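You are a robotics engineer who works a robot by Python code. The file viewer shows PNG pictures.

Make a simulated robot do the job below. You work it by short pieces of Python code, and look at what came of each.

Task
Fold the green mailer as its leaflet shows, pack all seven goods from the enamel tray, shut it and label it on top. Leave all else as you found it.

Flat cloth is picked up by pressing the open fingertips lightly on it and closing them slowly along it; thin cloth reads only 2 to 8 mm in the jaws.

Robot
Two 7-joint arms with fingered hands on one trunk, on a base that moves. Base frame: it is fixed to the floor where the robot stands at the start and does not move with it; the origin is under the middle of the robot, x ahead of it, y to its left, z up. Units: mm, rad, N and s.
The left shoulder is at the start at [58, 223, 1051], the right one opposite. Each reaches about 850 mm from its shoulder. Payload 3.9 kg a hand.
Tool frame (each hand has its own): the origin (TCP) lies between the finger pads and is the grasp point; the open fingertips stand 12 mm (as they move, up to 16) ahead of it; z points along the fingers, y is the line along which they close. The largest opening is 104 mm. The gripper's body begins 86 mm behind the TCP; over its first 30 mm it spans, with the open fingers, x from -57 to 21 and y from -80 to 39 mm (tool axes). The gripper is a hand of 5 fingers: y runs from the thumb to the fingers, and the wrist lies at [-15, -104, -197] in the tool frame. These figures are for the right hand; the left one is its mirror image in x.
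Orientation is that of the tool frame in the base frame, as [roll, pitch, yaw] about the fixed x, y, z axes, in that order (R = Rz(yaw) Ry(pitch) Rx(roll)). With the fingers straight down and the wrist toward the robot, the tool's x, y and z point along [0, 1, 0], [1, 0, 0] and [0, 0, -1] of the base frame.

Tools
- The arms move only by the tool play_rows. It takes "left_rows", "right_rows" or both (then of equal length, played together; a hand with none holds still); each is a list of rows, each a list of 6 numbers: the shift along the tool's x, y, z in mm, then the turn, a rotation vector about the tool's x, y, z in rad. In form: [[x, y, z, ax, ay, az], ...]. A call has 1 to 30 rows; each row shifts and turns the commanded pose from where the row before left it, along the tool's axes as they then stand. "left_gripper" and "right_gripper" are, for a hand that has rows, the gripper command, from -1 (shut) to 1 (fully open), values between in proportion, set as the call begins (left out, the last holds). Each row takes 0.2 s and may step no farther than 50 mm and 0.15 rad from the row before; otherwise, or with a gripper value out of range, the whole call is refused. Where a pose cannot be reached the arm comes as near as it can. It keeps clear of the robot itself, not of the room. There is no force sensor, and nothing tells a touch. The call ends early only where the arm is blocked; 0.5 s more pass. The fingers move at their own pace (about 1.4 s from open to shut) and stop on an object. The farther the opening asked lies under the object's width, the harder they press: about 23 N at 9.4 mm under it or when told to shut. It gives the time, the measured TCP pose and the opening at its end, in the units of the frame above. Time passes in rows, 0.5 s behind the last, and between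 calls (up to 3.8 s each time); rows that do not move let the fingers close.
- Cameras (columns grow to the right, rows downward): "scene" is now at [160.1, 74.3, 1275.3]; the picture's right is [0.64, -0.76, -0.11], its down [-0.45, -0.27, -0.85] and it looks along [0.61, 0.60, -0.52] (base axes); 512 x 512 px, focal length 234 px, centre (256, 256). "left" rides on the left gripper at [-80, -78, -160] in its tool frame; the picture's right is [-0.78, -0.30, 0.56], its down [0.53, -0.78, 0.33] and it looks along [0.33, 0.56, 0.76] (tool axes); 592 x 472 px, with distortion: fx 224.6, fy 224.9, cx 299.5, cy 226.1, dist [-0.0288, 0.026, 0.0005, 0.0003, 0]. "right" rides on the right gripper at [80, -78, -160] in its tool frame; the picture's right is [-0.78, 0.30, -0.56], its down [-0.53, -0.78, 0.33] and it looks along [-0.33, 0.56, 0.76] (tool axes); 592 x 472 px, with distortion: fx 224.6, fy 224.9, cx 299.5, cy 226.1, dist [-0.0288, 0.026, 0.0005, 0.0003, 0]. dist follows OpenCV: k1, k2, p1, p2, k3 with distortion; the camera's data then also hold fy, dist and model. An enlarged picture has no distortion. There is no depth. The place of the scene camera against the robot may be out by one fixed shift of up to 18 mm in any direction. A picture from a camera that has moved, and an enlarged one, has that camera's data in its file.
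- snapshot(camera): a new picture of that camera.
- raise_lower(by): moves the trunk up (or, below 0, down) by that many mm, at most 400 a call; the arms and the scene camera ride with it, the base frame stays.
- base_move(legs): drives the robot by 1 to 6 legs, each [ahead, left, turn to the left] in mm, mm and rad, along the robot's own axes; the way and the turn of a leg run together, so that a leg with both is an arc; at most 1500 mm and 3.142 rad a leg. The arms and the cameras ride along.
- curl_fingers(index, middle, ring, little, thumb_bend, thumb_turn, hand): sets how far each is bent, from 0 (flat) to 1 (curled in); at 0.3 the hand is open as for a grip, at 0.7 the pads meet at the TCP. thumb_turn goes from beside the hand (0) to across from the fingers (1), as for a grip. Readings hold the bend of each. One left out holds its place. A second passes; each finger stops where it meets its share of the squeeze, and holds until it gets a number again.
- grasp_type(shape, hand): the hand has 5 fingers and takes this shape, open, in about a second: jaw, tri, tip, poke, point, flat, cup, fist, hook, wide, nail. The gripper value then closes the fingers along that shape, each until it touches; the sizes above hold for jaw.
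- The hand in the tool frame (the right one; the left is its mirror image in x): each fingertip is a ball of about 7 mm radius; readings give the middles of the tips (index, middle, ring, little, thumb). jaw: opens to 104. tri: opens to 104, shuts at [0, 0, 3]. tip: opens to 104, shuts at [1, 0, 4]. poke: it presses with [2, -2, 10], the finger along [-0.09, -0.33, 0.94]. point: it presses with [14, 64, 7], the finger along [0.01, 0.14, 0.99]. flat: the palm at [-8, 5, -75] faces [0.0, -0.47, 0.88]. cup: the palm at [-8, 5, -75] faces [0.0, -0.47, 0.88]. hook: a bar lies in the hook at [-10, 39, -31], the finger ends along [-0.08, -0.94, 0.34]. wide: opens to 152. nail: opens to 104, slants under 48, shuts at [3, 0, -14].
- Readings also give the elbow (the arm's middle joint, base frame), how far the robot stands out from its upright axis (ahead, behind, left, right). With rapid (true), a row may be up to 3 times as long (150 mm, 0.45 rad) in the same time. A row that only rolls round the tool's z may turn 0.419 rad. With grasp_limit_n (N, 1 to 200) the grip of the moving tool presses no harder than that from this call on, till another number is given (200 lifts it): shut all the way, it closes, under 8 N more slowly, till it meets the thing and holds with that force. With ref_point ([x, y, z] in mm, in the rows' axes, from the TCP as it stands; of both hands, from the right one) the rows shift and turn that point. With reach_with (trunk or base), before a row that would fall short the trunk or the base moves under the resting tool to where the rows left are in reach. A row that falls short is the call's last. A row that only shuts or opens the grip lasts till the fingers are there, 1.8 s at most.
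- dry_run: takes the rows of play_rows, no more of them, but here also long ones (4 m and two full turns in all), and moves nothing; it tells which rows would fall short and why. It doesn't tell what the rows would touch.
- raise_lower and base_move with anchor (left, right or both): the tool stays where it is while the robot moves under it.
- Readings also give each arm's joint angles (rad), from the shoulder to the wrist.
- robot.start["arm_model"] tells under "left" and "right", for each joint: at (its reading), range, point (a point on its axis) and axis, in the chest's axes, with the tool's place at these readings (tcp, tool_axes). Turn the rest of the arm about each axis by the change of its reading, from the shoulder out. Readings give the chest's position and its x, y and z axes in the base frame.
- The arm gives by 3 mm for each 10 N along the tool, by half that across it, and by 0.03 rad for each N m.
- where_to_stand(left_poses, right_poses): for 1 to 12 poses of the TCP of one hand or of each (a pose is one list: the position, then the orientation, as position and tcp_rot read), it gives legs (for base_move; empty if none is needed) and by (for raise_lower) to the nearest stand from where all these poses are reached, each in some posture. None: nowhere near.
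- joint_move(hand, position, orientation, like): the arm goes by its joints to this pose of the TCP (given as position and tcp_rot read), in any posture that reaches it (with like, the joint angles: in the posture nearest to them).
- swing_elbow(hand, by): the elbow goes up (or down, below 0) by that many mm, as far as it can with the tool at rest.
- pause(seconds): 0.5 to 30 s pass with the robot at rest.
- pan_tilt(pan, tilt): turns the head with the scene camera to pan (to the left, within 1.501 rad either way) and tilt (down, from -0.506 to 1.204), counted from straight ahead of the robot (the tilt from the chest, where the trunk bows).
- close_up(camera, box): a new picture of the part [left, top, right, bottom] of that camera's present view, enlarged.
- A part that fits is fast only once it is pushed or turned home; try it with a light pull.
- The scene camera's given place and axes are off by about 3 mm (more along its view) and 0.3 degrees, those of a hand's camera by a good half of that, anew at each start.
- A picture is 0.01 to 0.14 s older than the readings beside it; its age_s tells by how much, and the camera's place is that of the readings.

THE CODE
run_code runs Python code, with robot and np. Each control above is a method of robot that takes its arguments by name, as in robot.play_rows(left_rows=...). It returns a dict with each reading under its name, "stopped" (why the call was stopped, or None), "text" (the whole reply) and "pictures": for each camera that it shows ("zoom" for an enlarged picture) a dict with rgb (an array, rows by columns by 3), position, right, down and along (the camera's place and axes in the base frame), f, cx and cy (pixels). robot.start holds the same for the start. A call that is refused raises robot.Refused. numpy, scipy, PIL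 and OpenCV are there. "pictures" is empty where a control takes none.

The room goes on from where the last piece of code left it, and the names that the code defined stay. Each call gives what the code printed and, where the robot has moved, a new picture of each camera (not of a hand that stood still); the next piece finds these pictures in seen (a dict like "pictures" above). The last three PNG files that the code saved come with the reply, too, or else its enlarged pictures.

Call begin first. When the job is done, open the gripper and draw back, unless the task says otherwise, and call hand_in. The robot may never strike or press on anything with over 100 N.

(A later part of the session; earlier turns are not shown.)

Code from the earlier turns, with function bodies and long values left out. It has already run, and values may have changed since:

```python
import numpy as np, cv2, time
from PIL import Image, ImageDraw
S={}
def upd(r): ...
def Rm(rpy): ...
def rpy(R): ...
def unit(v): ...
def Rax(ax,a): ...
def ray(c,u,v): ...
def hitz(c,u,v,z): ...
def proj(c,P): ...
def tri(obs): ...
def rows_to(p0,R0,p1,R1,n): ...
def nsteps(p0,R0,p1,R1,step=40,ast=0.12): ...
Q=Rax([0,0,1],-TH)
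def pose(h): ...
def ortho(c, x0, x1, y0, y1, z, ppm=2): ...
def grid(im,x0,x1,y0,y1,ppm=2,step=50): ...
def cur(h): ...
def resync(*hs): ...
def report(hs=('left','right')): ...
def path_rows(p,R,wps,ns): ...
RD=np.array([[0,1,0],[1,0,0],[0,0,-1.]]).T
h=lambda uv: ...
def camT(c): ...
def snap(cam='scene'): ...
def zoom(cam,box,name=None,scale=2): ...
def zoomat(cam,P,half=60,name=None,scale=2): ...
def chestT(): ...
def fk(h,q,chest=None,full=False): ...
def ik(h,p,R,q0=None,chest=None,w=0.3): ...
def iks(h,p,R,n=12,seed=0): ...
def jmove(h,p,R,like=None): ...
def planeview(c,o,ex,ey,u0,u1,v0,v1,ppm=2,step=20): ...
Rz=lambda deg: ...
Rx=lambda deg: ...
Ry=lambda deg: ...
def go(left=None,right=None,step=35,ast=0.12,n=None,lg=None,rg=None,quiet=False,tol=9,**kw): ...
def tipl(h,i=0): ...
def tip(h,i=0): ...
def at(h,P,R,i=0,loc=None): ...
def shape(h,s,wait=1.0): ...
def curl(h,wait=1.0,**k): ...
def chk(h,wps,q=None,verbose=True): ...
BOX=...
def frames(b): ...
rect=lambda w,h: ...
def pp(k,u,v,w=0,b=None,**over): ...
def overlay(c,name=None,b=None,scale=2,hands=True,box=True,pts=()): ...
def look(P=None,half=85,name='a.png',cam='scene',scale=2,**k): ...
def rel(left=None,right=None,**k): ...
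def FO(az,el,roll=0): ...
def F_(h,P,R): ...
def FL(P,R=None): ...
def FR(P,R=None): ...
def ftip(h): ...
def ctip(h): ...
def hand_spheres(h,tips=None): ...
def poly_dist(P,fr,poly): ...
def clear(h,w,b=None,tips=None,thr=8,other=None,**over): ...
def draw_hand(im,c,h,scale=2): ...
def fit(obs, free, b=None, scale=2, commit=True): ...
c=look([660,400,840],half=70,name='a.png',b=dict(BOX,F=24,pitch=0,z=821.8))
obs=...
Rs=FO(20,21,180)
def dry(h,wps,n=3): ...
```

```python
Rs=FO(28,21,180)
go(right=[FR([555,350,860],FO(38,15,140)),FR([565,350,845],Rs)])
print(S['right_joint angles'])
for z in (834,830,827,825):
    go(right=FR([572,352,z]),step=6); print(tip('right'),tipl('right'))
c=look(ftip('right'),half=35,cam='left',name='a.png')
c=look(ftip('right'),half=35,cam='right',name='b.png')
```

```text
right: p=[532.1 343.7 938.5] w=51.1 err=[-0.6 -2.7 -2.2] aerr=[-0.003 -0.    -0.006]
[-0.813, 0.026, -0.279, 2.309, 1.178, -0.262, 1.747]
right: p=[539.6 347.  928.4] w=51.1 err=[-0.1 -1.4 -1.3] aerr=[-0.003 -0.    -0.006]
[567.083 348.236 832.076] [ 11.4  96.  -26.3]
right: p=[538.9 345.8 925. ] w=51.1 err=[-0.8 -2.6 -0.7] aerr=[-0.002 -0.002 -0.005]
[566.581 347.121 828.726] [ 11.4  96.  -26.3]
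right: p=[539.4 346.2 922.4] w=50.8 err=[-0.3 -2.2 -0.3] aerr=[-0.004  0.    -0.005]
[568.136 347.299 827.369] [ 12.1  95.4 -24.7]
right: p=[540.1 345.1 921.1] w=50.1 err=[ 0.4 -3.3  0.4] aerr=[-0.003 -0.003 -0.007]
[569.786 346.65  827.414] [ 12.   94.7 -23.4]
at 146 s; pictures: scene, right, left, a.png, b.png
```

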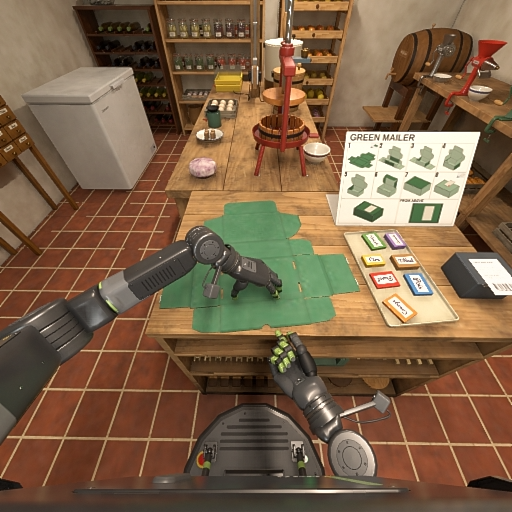

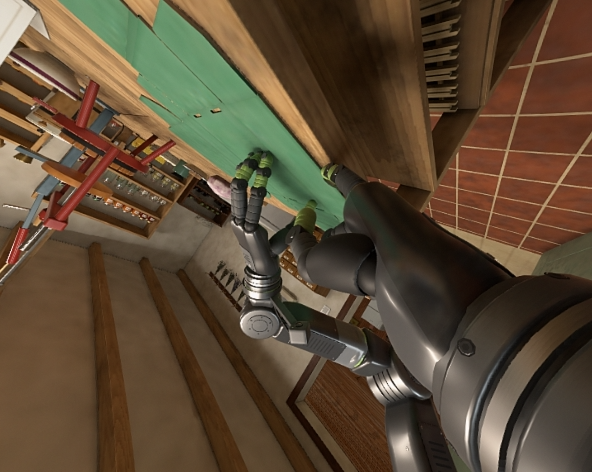

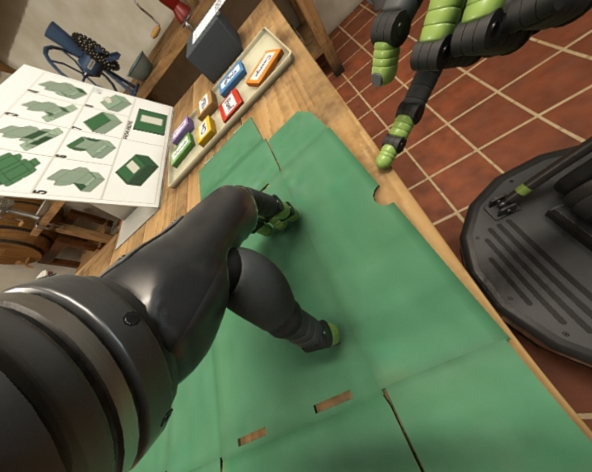

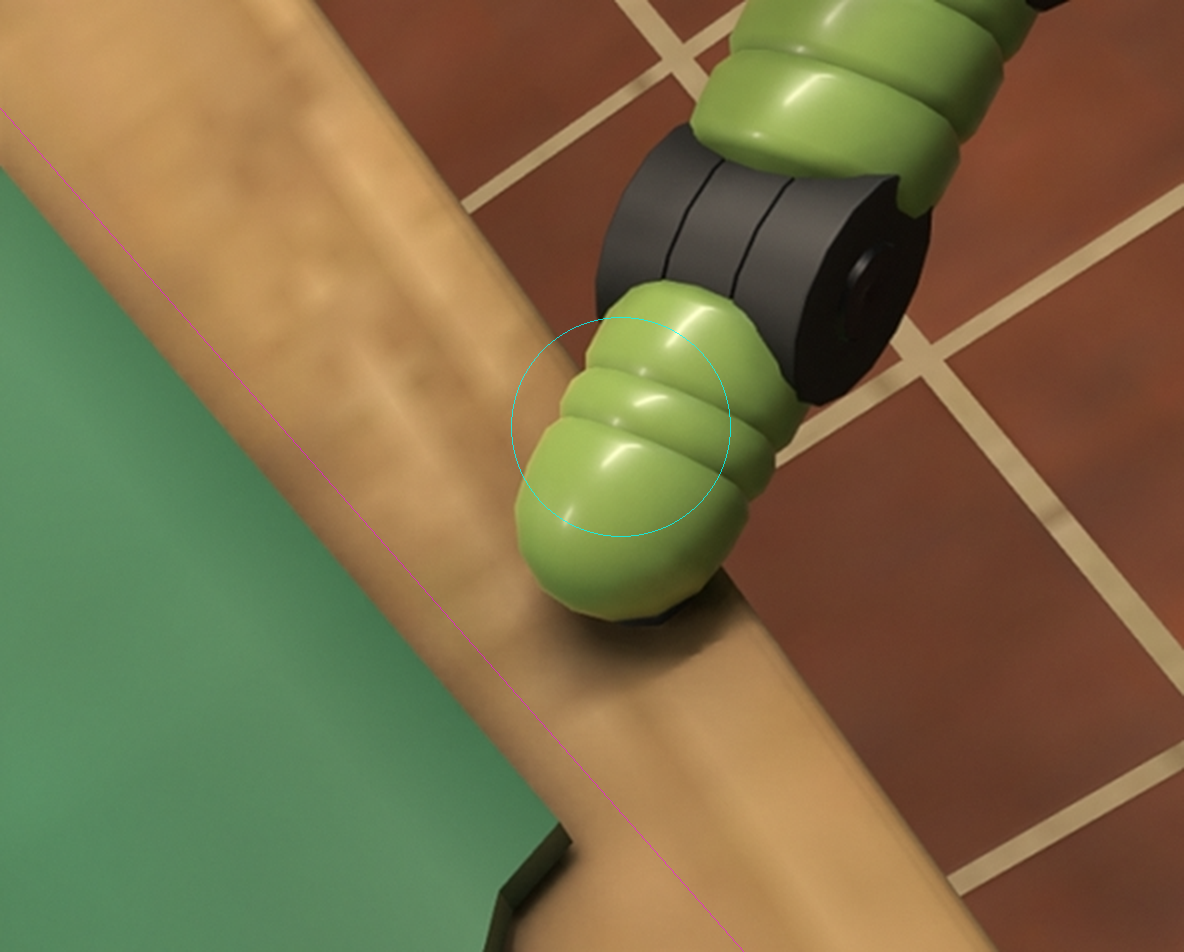

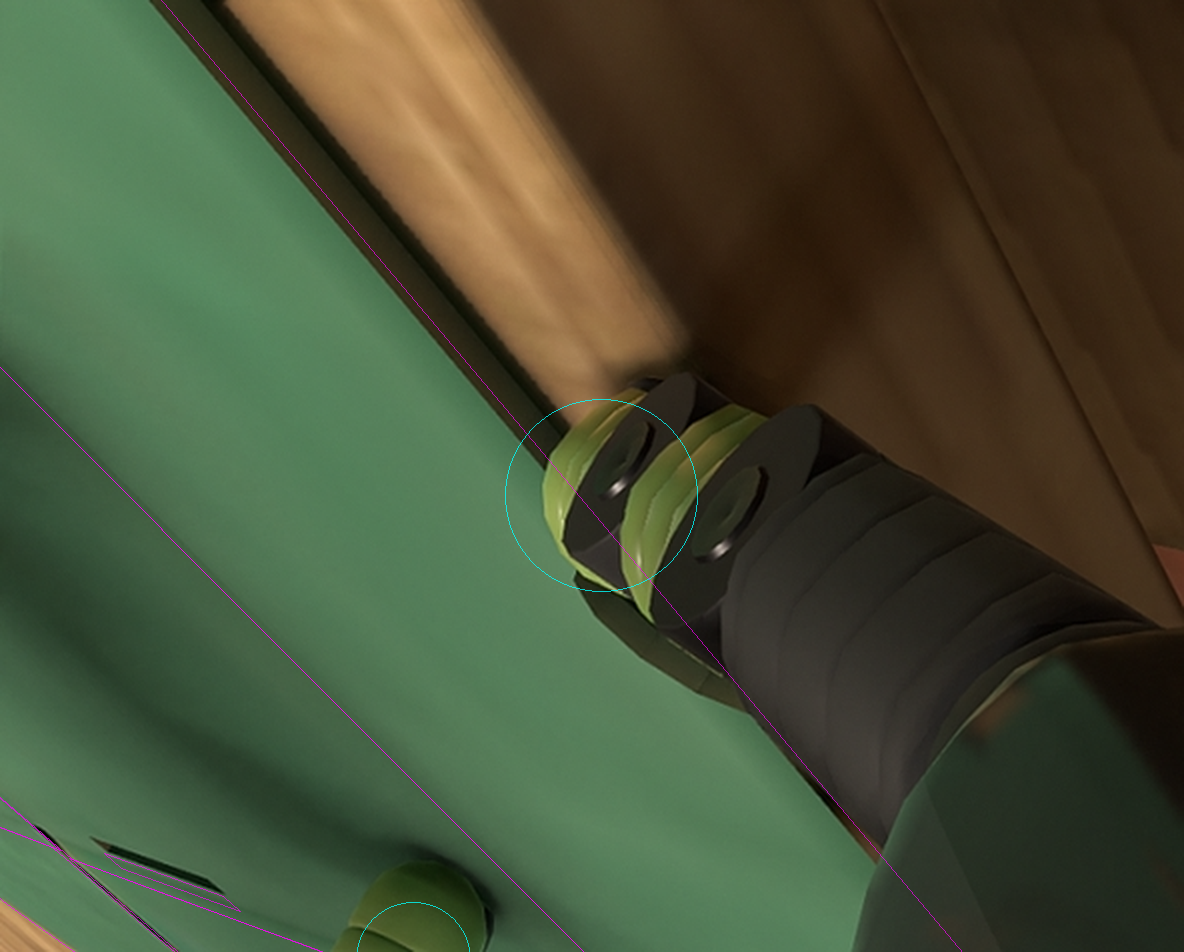

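```python
out=[]
for x in (578,582,586):
    go(right=FR([x,353,824.5]),step=2); print(tip('right'),tipl('right'))
    out.append(zoomat('left',[582,352,822],30)['rgb'])
Image.fromarray(np.hstack(out)).save('a.png')
c=look(ftip('right'),half=35,cam='right',name='b.png',hands=False)
```

```text
right: p=[545.6 348.2 919.8] w=49.0 err=[-0.1 -1.2 -0.4] aerr=[ 0.    -0.003 -0.003]
[575.481 349.636 827.112] [ 12.6  93.8 -23. ]
right: p=[550.  348.6 920.4] w=50.0 err=[ 0.3 -0.8  0.2] aerr=[ 0.002  0.003 -0.003]
[579.712 351.886 826.255] [ 11.3  95.5 -22.6]
right: p=[552.4 347.3 919.5] w=49.4 err=[-1.3 -2.1 -0.7] aerr=[ 0.001  0.014 -0.005]
[580.119 350.043 826.377] [ 11.1  93.8 -22.9]
at 153 s; pictures: scene, right, left, a.png, b.png
```

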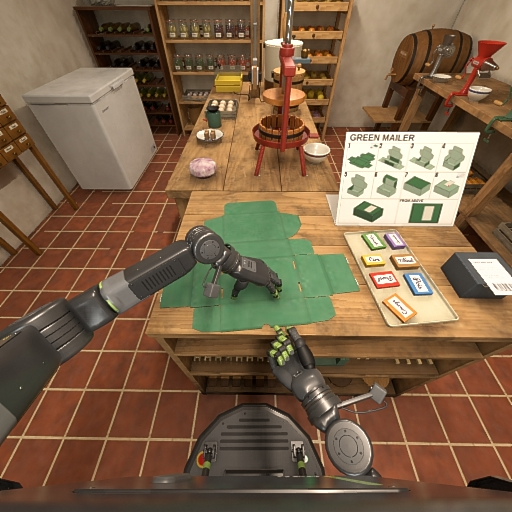

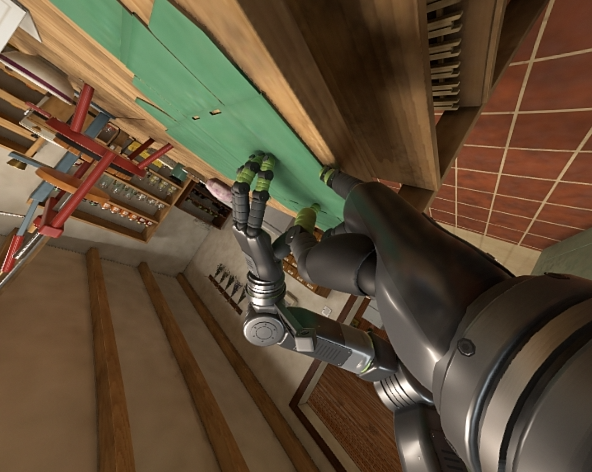

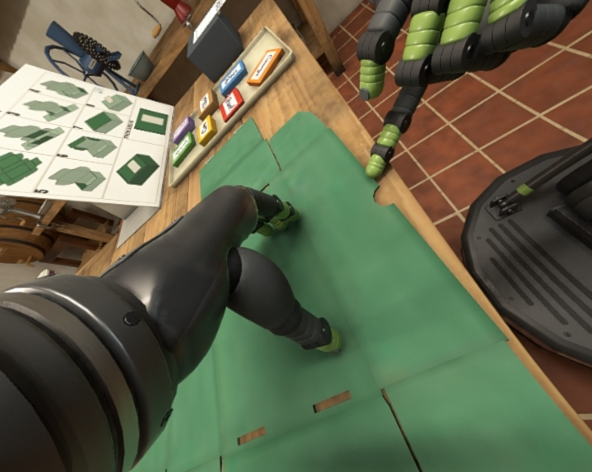

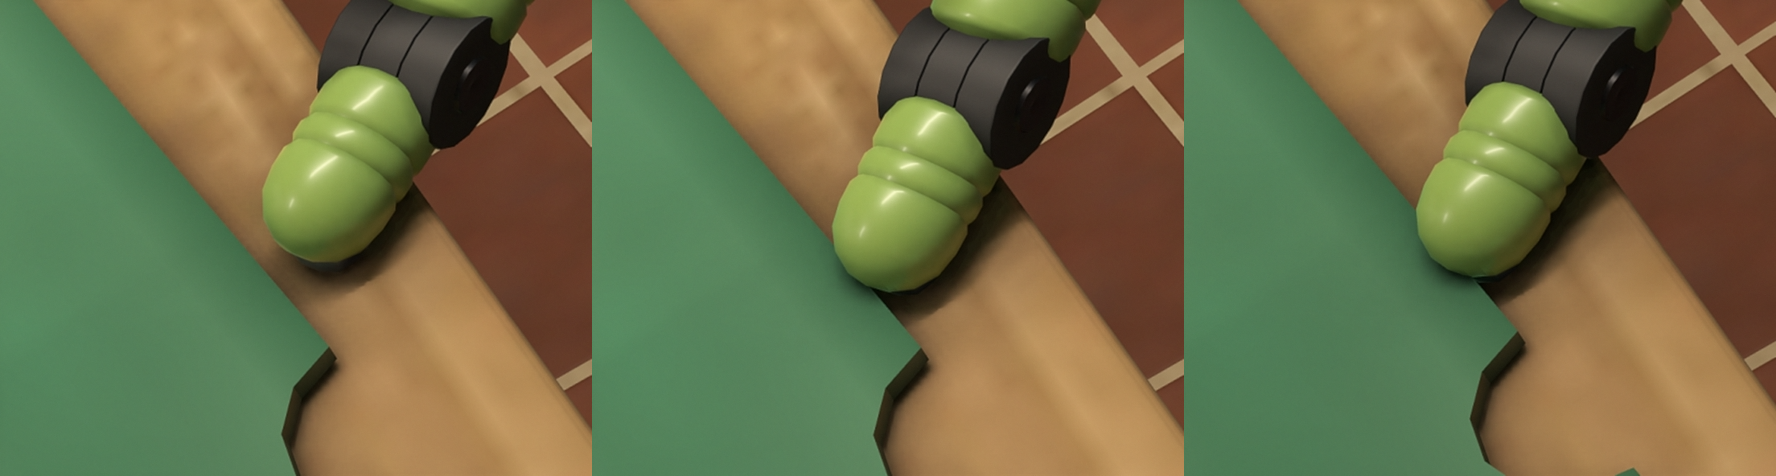

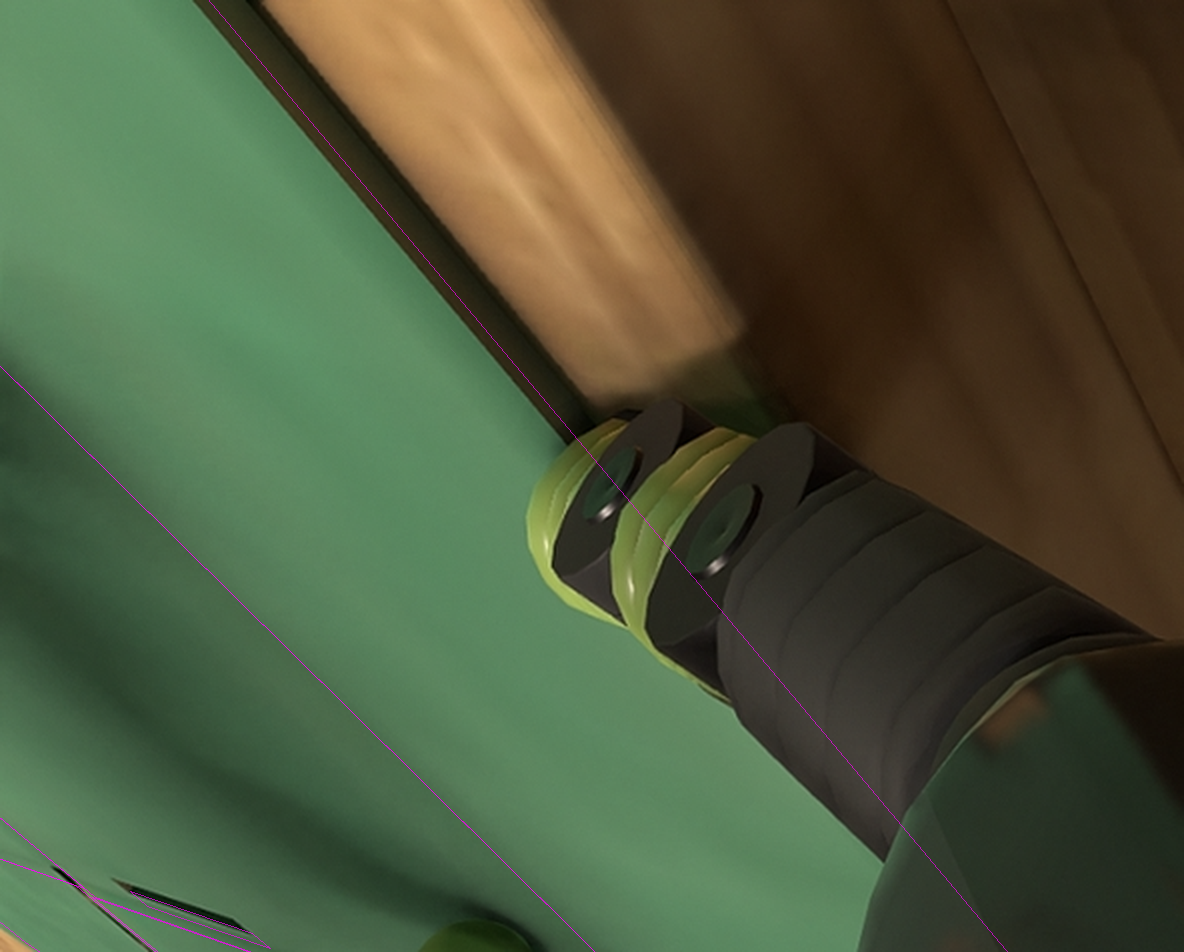

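```python
out=[]
for x,z in ((586,830),(587,838),(590,848)):
    go(right=FR([x,353,z]),step=3); print(tip('right'),tipl('right'))
    out.append(zoomat('right',ftip('right'),50)['rgb'])
Image.fromarray(np.hstack(out)).save('a.png')
```

```text
right: p=[552.8 347.8 924.7] w=52.2 err=[-0.9 -1.6 -1. ] aerr=[ 0.003  0.013 -0.003]
[580.319 350.435 828.408] [ 11.4  96.4 -24.8]
right: p=[555.9 347.2 932.6] w=57.5 err=[ 1.2 -2.3 -1.1] aerr=[-0.001  0.003 -0.004]
[580.355 348.523 827.4  ] [ 10.3 102.4 -32.8]
right: p=[557.4 346.2 941.5] w=51.4 err=[-0.3 -3.2 -2.2] aerr=[-0.001  0.005 -0.002]
[585.899 348.05  844.928] [ 11.8  96.8 -25.1]
at 159 s; pictures: scene, right, a.png
```

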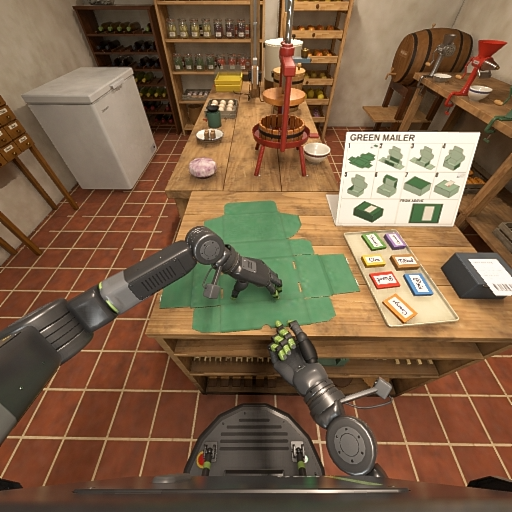

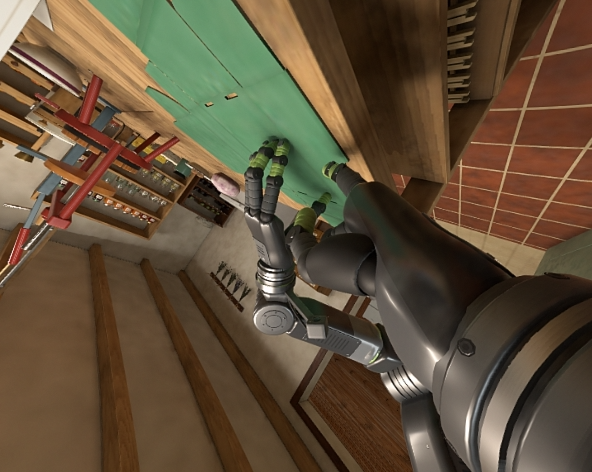

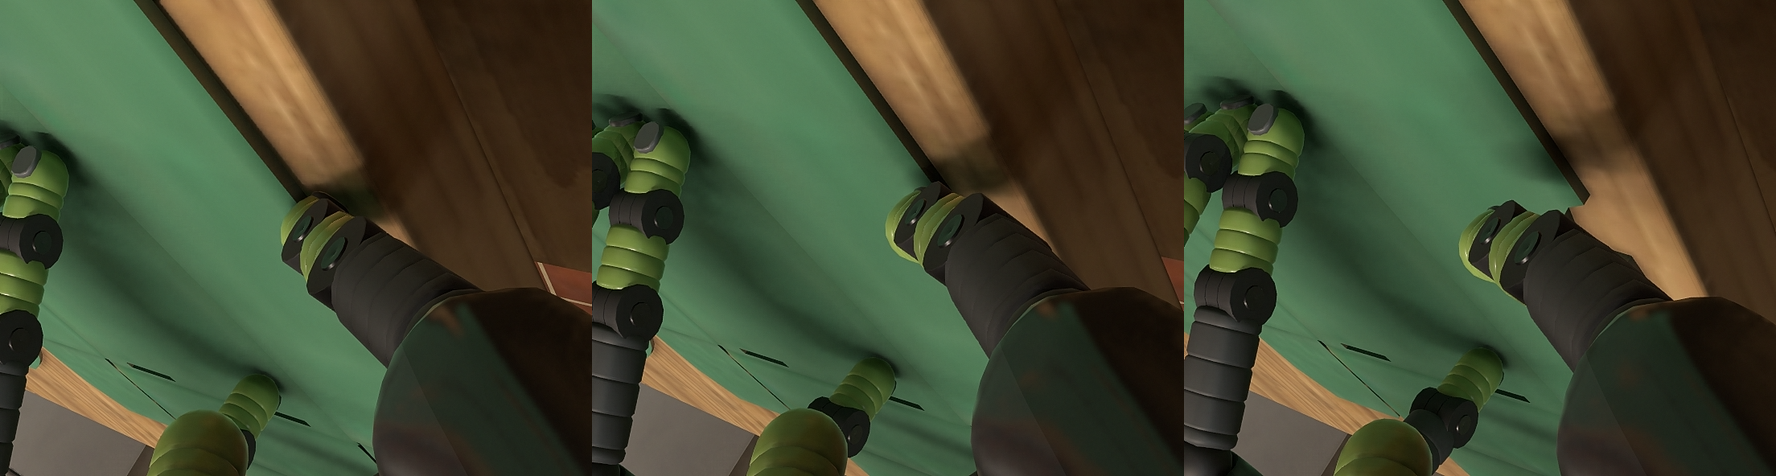

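```python
go(right=[FR([560,340,880],FO(35,15,150)),FR([590,280,920],FO(40,30,80)),FR([700,200,930],FO(30,55,10))])
rel(left=[0,0,60])
def longfinger(h):
    shape(h,'point',1.0); curl(h,wait=1.0,index=0); print(h,S[h+'_fingertips'])
longfinger('left')
go(left=FL([700,620,930],FO(-30,58)))
print(S['left_joint angles'],S['right_joint angles'])
c=look(half=120)
```

```text
right: p=[609.4 150.6 934.5] w=51.4 err=[-2.3 -0.5 -1.2] aerr=[-0.     0.002 -0.003]
left: p=[667.7 402.  886.8] w=94.8 err=[-4.3 -0.   0.8] aerr=[ 0.001  0.003 -0.005]
left [[-11.0, 82.1, -9.8], [9.4, -6.2, -58.3], [25.3, -9.6, -62.2], [37.5, -9.2, -66.8], [-18.7, 30.3, -26.9]]
left: p=[618.6 679.  939.1] w=50.3 err=[-1.9 -0.6  0.7] aerr=[-0.001  0.005 -0.002]
[0.812, 1.124, -0.824, 2.121, 1.22, -1.452, 0.323] [0.614, 1.127, -0.635, 2.166, 1.201, -1.412, 0.466]
at 177 s; pictures: scene, right, left, a.png
```

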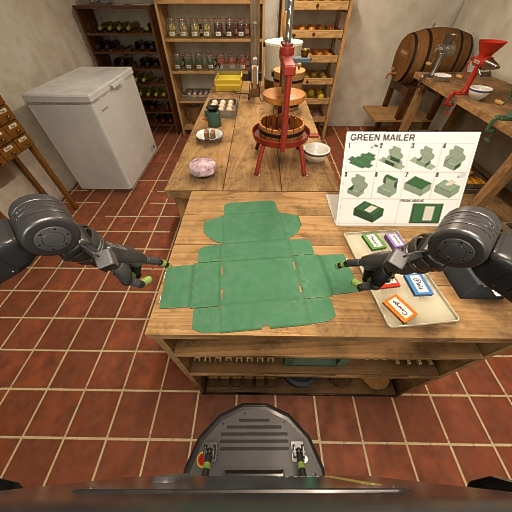

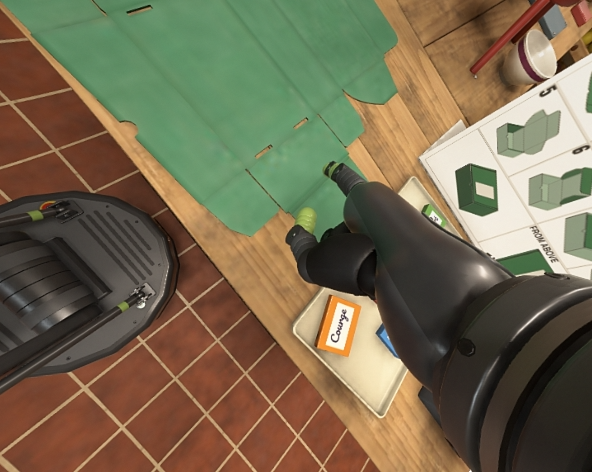

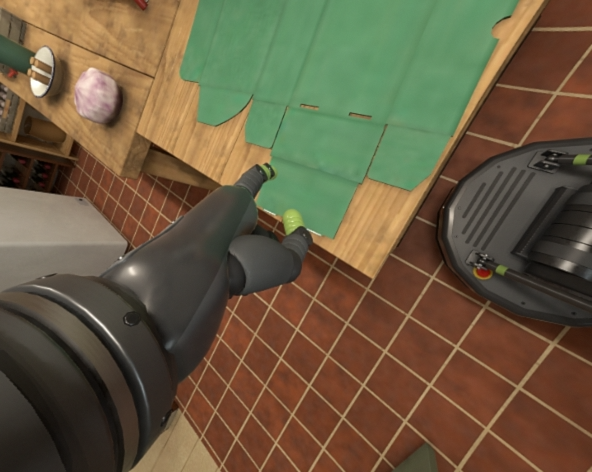

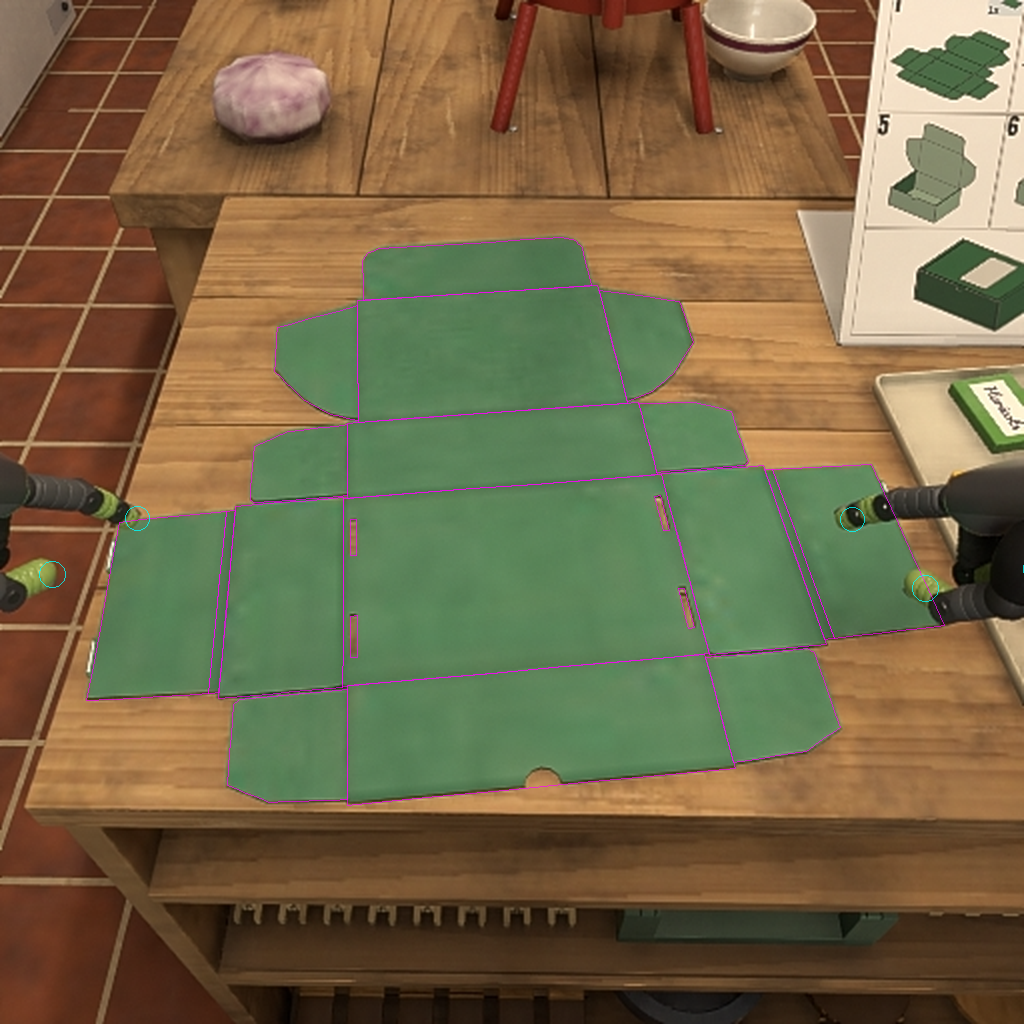

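```python
pl=pp('L3',73.5+15,22); pr=pp('R3',73.5+15,22); print(pl,pr)
Rl=FO(-20,62); Rr=FO(20,62)
go(left=FL([pl[0],pl[1],860],Rl),right=FR([pr[0],pr[1],860],Rr))
go(left=FL([pl[0],pl[1],824.5]),right=FR([pr[0],pr[1],825.5]),step=8)
tgt=dict(BOX,x=672,yaw=0)
ql=pp('L3',73.5+4,22,b=tgt); qr=pp('R3',73.5+4,22,b=tgt); print(ql,qr)
go(left=FL([ql[0],ql[1],824.5]),right=FR([qr[0],qr[1],825.5]),step=5)
print(tip('left'),tip('right'))
c=look(half=120,b=tgt)
```

```text
[801.013 629.054 821.8  ] [847.202 179.018 821.8  ]
left: p=[713.6 672.8 875.6] w=50.4 err=[ 0.4 -0.8  0.4] aerr=[-0.001  0.002 -0.009]
right: p=[758.4 132.8 875.7] w=51.4 err=[-0.2 -1.2 -2.6] aerr=[ 0.004  0.    -0.007]
left: p=[711.6 675.9 840.8] w=51.4 err=[-1.6  2.3  1.1] aerr=[-0.001  0.002 -0.007]
right: p=[759.  130.6 840.3] w=51.0 err=[ 0.4 -3.4 -3.5] aerr=[ 0.004  0.    -0.005]
[749.5 621.2 821.8] [749.5 168.8 821.8]
left: p=[661.5 667.9 841.1] w=51.2 err=[-0.2  2.2  1.4] aerr=[-0.003 -0.001 -0.007]
right: p=[659.8 121.1 841.8] w=49.9 err=[-1.1 -2.7 -2. ] aerr=[ 0.008 -0.009 -0.005]
[751.112 627.223 826.677] [744.792 170.027 827.644]
at 186 s; pictures: scene, right, left, a.png
```

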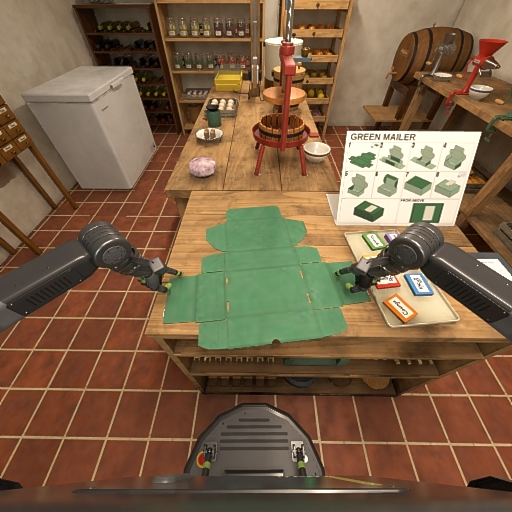

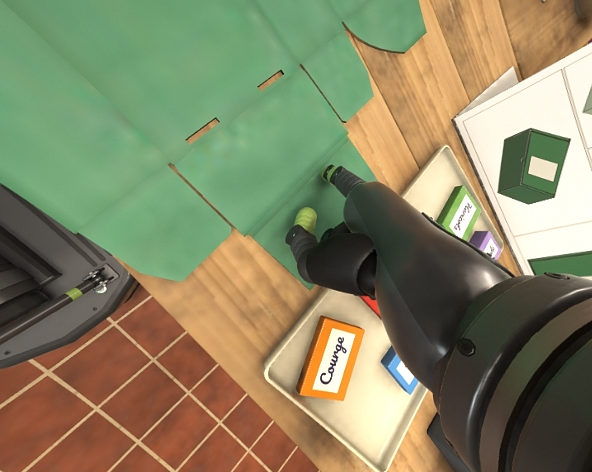

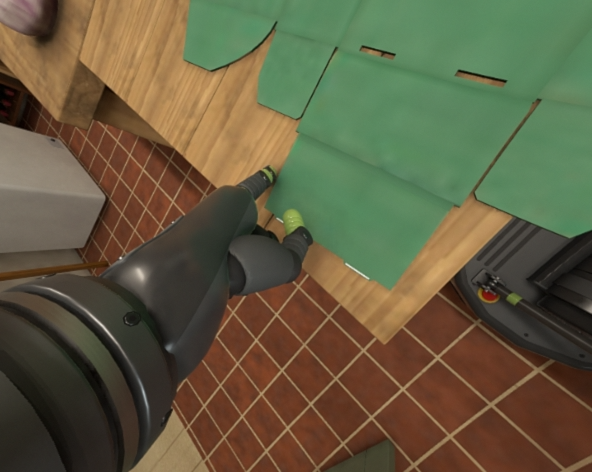

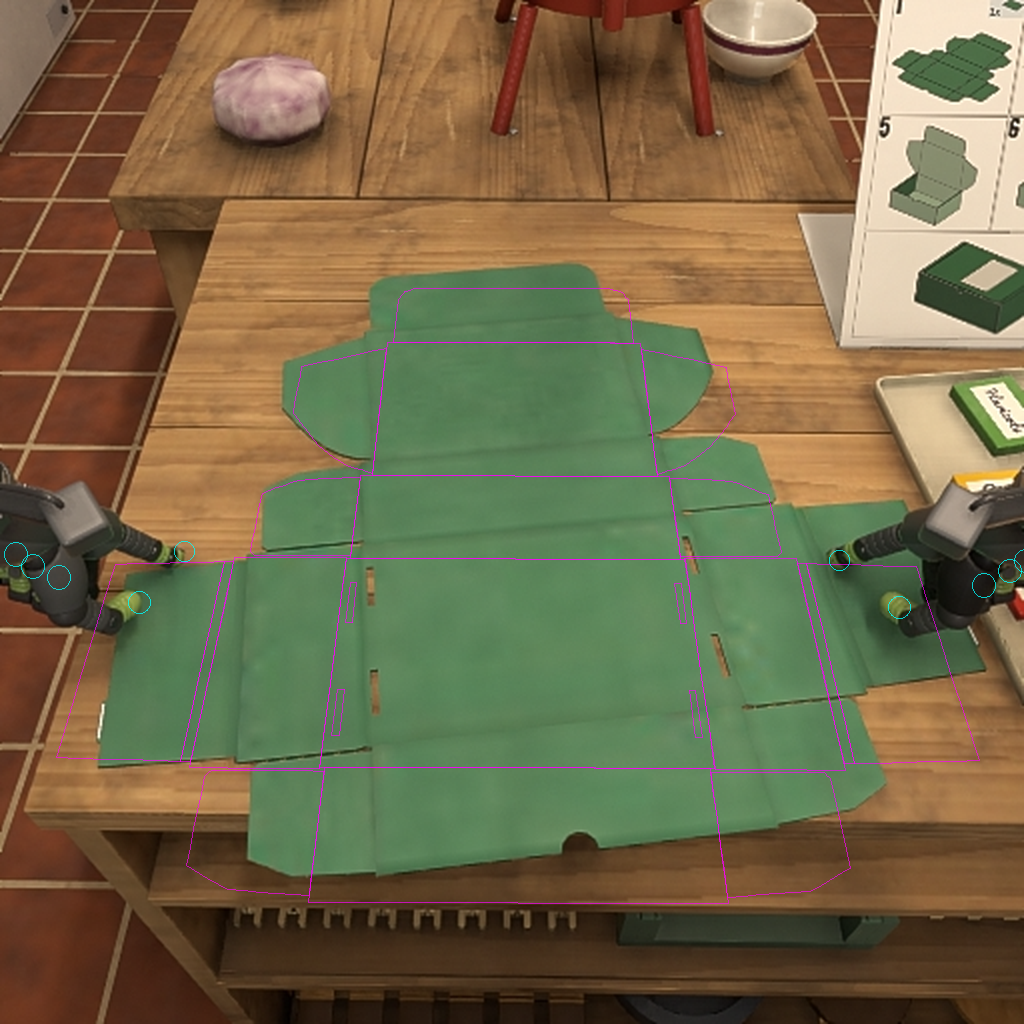

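```python
obs=[(c,(375,691),'base',112,-41),(c,(370,586),'base',112,41),(c,(721,655),'base',-112,-41),(c,(691,555),'base',-112,41),(c,(377,876),'F',116.2,78.5),(c,(779,827),'F',-116.2,78.5)]
b=fit(obs,['x','y','yaw'])
pr=pp('R3',73.5+15,22); print(pr)
rel(right=[0,0,20]); go(right=FR([pr[0],pr[1],846])); go(right=FR([pr[0],pr[1],822.5]),step=8)
print(tip('right'),tipl('right'))
go(right=FR([775,pr[1]-3,822.5]),step=4)
print(tip('right'),tipl('right'))
c=look(half=120)
```

```text
{'x': 699.37, 'y': 378.15, 'yaw': 7.0} res mm [1.1 1.2 0.8 1.  0.2 0.3]
[814.777 164.421 821.8  ]
right: p=[659.6 119.3 860.4] w=54.2 err=[-1.3 -4.5 -3.4] aerr=[-0.     0.001  0.001]
right: p=[724.  115.5 860.8] w=51.3 err=[-2.1 -3.9 -3.5] aerr=[-0.001  0.006  0.   ]
right: p=[726.  117.3 838.5] w=51.4 err=[-0.2 -2.1 -2.3] aerr=[ 0.005 -0.009 -0.001]
[814.513 161.904 825.335] [ 11.7  96.1 -25.2]
right: p=[683.7 113.3 838.2] w=58.0 err=[-2.7 -3.1 -2.6] aerr=[ 0.     0.002 -0.004]
[781.603 159.792 828.377] [ 10.6 103.1 -33.1]
at 192 s; pictures: scene, right, a.png
```

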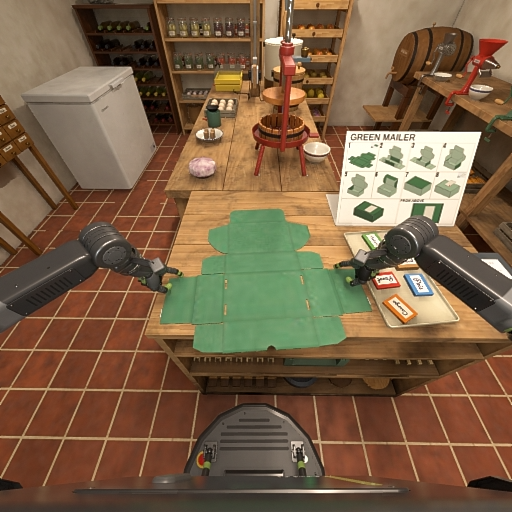

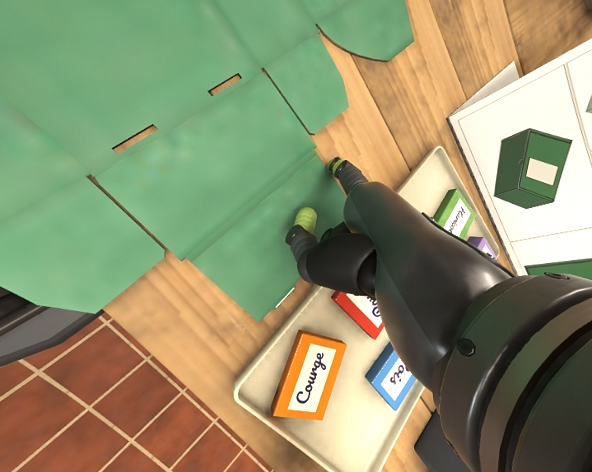

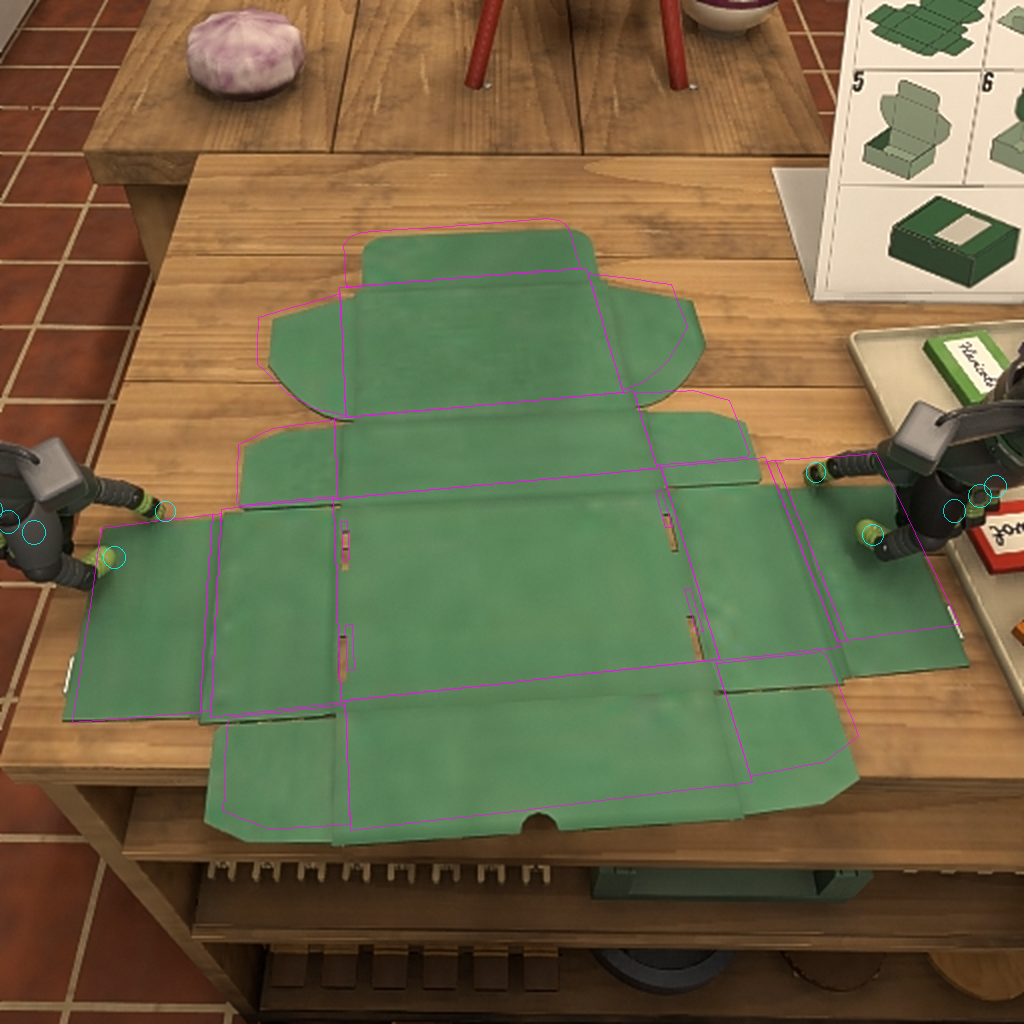

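```python
go(right=FR([738,170,822.5]),left=FL([744,630,824.5]),step=4)
rel(left=[8,0,50],right=[12,0,50])
c=look(half=120)
```

```text
left: p=[656.4 676.5 840.1] w=50.5 err=[0.2 2.  0.4] aerr=[-0.003  0.    -0.008]
right: p=[646.9 122.3 840. ] w=50.3 err=[-2.5 -2.7 -0.8] aerr=[ 0.004 -0.008 -0.006]
left: p=[663.8 676.4 890. ] w=52.1 err=[-0.3  1.9  0.3] aerr=[-0.004  0.004 -0.006]
right: p=[659.8 123.8 889.9] w=51.2 err=[-1.6 -1.2 -0.9] aerr=[-0.001  0.001  0.   ]
at 196 s; pictures: scene, right, left, a.png
```

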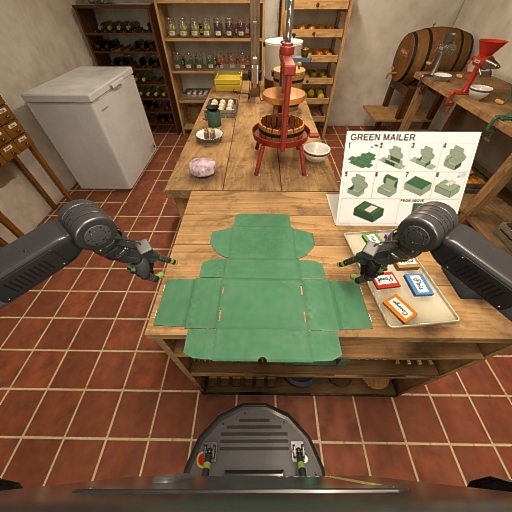

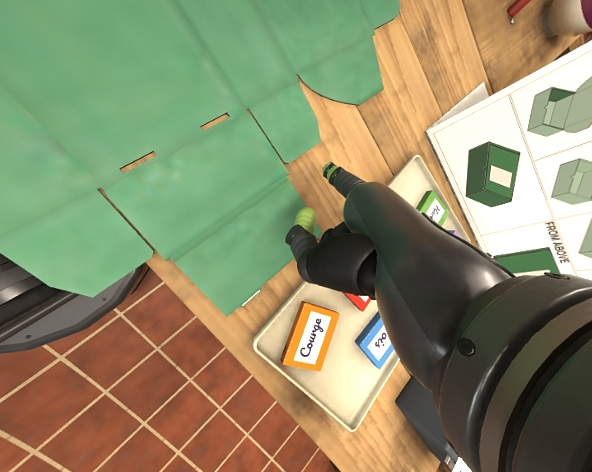

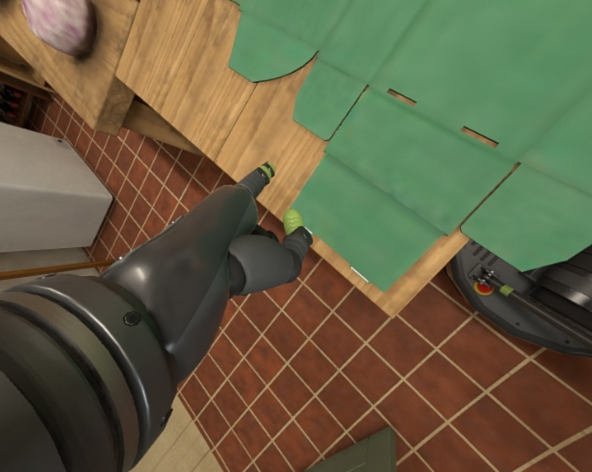

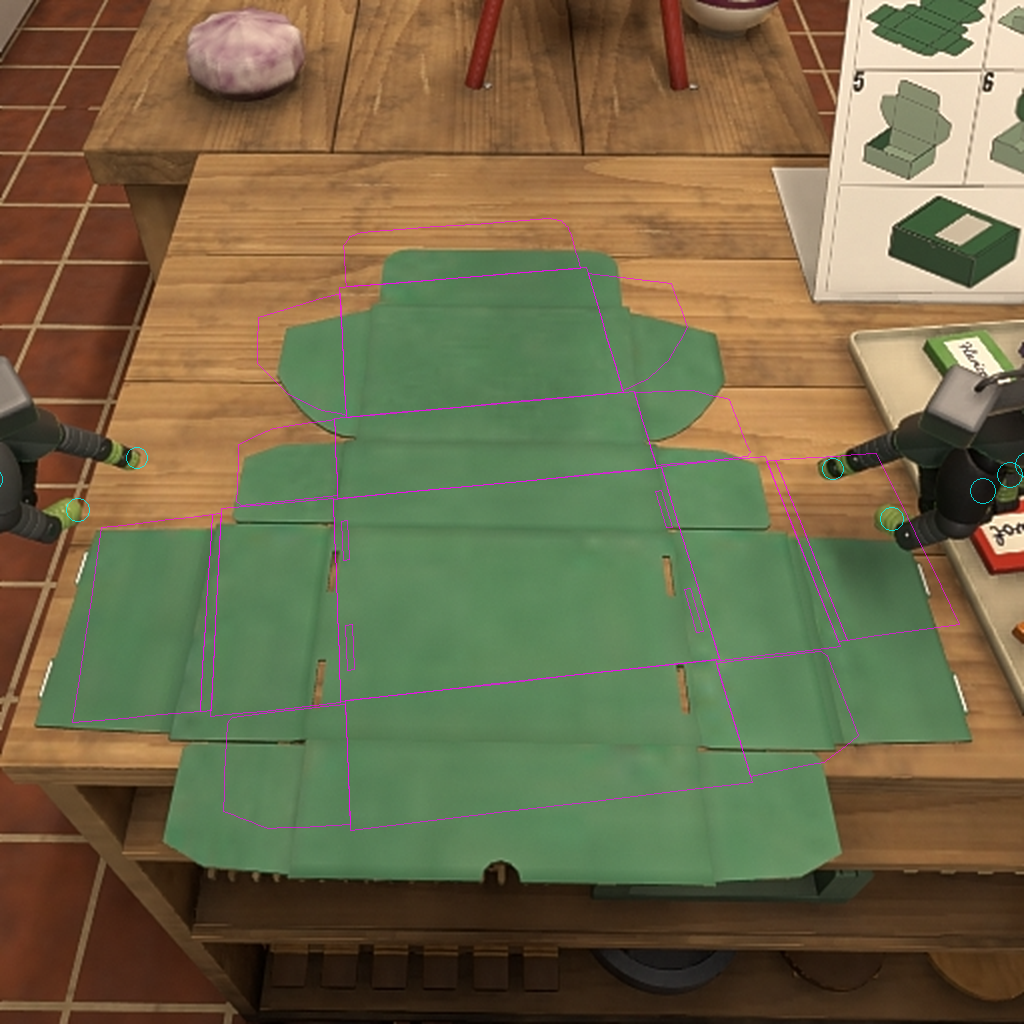

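```python
obs=[(c,(319,683),'base',112,-41),(c,(332,572),'base',112,41),(c,(683,689),'base',-112,-41),(c,(669,576),'base',-112,41),(c,(288,878),'F',116.2,78.5),(c,(716,885),'F',-116.2,78.5)]
b=fit(obs,['x','y','yaw'])
rel(left=[0,0,30]); shape('left','jaw',1.0)
def hold_jaw(h,u,v,az,press=7,hover=45):
    P=pp('base',u,v); R=Rz(az+BOX['yaw'])@RD
    go(**{h:([P[0],P[1],P[2]+10.5+hover],R)}); go(**{h:([P[0],P[1],P[2]+16],R)},quiet=True); go(**{h:([P[0],P[1],P[2]+10.5-press],R)},step=4)
go(left=([650,500,920],Rz(-60)@RD))
hold_jaw('left',0,-35,-90,press=7)
def wallpath(a,u=-25,r=58):
    return FR(pp('F',u,r,-9.5,F=a),FO(55-0.15*max(a,0),-5+0.3*max(a,0),90))
for a in (-15,0,20,45,70,90,110):
    w=wallpath(a); print(a,clear('right',w,F=max(a,0),other=cur('left')), clear('left',cur('left'),F=max(a,0)))
pre=[FR([600,230,900],FO(45,35,50)),FR([470,330,860],FO(55,5,90)),FR([480,355,795],FO(55,-5,90))]
print(dry('right',pre+[wallpath(a) for a in (-15,0,45,90,110)]))
```

```text
{'x': 659.2, 'y': 388.4, 'yaw': -0.67} res mm [0.9 1.5 0.6 1.1 0.5 0.6]
left: p=[664.5 677.6 919.7] w=50.1 err=[ 0.3  3.  -0. ] aerr=[-0.004  0.004 -0.004]
left: p=[649.2 499.6 921.4] w=96.4 err=[-0.8 -0.4  1.4] aerr=[-0.    -0.003  0.   ]
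left: p=[623.9 391.  879.7] w=96.4 err=[-0.3  2.2  2.4] aerr=[-0.006  0.004 -0.004]
left: p=[624.8 391.8 834.4] w=95.5 err=[0.6 3.  9.1] aerr=[-0.021 -0.006 -0.002]
t: 205.0
left_position: [406.4, 615.4, 834.4]
left_tcp_rot: [3.121, -0.006, 0.413]
left_gripper_width: 95.5
left_shape: jaw
left_bend: [0.31, 0.31, 0.3, 0.3, 0.34, 0.97]
left_fingertips: [[-6.4, 59.4, 3.3], [10.6, 58.5, 2.6], [27.9, 59.2, -0.1], [43.9, 57.8, -18.9], [0.5, -59.8, 2.0]]
left_joint angles: [0.805, 0.457, -1.14, 1.752, 1.222, -1.114, -0.55]
left_elbow: [128.7, 891.9, 1000.1]
right_position: [548.7, 384.1, 890.0]
right_tcp_rot: [-2.741, -0.001, 2.346]
right_gripper_width: 51.3
right_shape: fingers
right_bend: [0.0, 1.0, 1.0, 1.0, 0.98, 0.87]
right_fingertips: [[11.7, 96.0, -25.0], [-10.1, -7.5, -56.6], [-25.8, -9.8, -63.4], [-37.2, -9.8, -66.8], [18.2, 29.8, -25.5]]
right_joint angles: [0.705, 0.963, -0.74, 1.899, 1.065, -1.522, 0.344]
right_elbow: [402.7, 99.6, 1065.3]
left joints allow a turn about the tool's z of: [2.793, -2.094]
trunk travel left (down, up): [-324.0, 67.0]
robot x, y, heading: [59.1, 481.0, 0.43]
stands out: [506.0, 353.0, 423.0, 565.0]
chest position: [36.5, 465.5, 1210.1]
chest axes: [[0.9094, 0.4155, -0.018], [-0.4156, 0.9096, 0.0006], [0.0166, 0.0069, 0.9998]]
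head pan, tilt: [0.002, 0.85]
Traceback (most recent call last):
  File "code40", line 9, in <module>
    hold_jaw('left',0,-35,-90,press=7)
    ~~~~~~~~^^^^^^^^^^^^^^^^^^^^^^^^^^
  File "code40", line 7, in hold_jaw
    go(**{h:([P[0],P[1],P[2]+10.5+hover],R)}); go(**{h:([P[0],P[1],P[2]+16],R)},quiet=True); go(**{h:([P[0],P[1],P[2]+10.5-press],R)},step=4)
                                                                                             ~~^^^^^^^^^^^^^^^^^^^^^^^^^^^^^^^^^^^^^^^^^^^^^^
RuntimeError: large error left
at 205 s; pictures: scene, left
```

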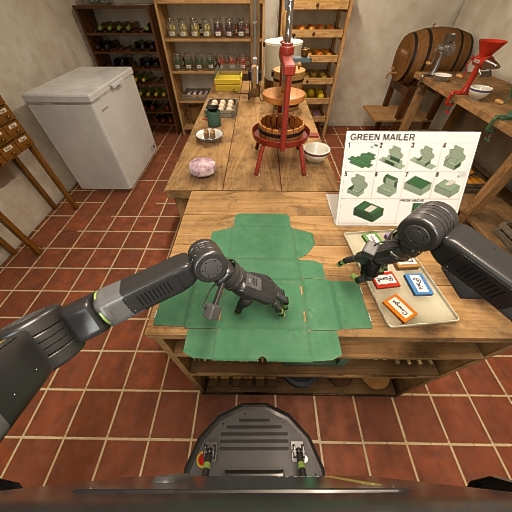

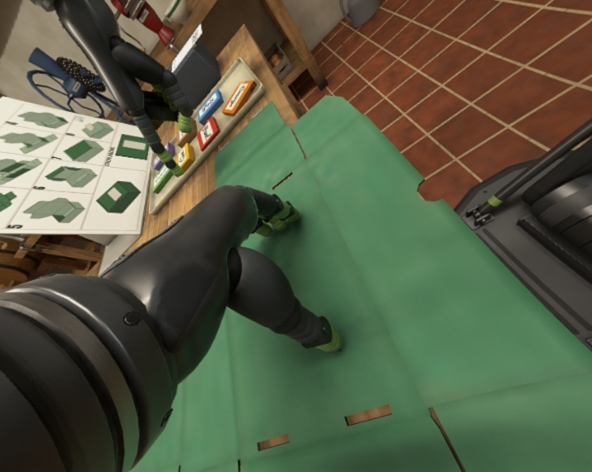

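```python
go.__defaults__=(None,None,35,0.12,None,None,None,False,13)
rel(left=[0,0,1.5])
def wallpath(a,u=-25,r=58):
    return FR(pp('F',u,r,-9.5,F=a),FO(55-0.15*max(a,0),-5+0.3*max(a,0),90))
for a in (-15,0,20,45,70,90,110):
    w=wallpath(a); print(a,clear('right',w,F=max(a,0),other=cur('left')), clear('left',cur('left'),F=max(a,0)))
pre=[FR([600,230,900],FO(45,35,50)),FR([470,330,860],FO(55,5,90)),FR([480,355,795],FO(55,-5,90))]
print(dry('right',pre+[wallpath(a) for a in (-15,0,45,90,110)]))
```

```text
left: p=[624.8 392.2 834.8] w=101.9 err=[0.6 3.4 8. ] aerr=[-0.021 -0.006 -0.003]
-15 {} {'table:index2': 4.2, 'table:indexT': -3.2, 'table:middle2': 3.9, 'table:middleT': -3.8, 'table:ring2': 7.8, 'table:ringT': 0.2, 'table:thumb2': 5.5, 'table:thumbT': -2.9}
0 {} {'table:index2': 4.2, 'table:indexT': -3.2, 'table:middle2': 3.9, 'table:middleT': -3.8, 'table:ring2': 7.8, 'table:ringT': 0.2, 'table:thumb2': 5.5, 'table:thumbT': -2.9}
20 {'F:index2': 4.6, 'F:indexT': 3.1} {'table:index2': 4.2, 'table:indexT': -3.2, 'table:middle2': 3.9, 'table:middleT': -3.8, 'table:ring2': 7.8, 'table:ringT': 0.2, 'table:thumb2': 5.5, 'table:thumbT': -2.9}
45 {'F:index2': 6.1, 'F:indexT': 3.3} {'table:index2': 4.2, 'table:indexT': -3.2, 'table:middle2': 3.9, 'table:middleT': -3.8, 'table:ring2': 7.8, 'table:ringT': 0.2, 'table:thumb2': 5.5, 'table:thumbT': -2.9}
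70 {'F:indexT': 3.7} {'table:index2': 4.2, 'table:indexT': -3.2, 'table:middle2': 3.9, 'table:middleT': -3.8, 'table:ring2': 7.8, 'table:ringT': 0.2, 'table:thumb2': 5.5, 'table:thumbT': -2.9}
90 {'F:indexT': 4.2} {'table:index2': 4.2, 'table:indexT': -3.2, 'table:middle2': 3.9, 'table:middleT': -3.8, 'table:ring2': 7.8, 'table:ringT': 0.2, 'table:thumb2': 5.5, 'table:thumbT': -2.9}
110 {'F:indexT': 4.7} {'table:index2': 4.2, 'table:indexT': -3.2, 'table:middle2': 3.9, 'table:middleT': -3.8, 'table:ring2': 7.8, 'table:ringT': 0.2, 'table:thumb2': 5.5, 'table:thumbT': -2.9, 'F:index1': -1.3, 'F:thumb1': -3.8, 'F:thumb2': 7.4, 'F:palm': 4.1}
every row is in reach
at 206 s; pictures: scene, left
```

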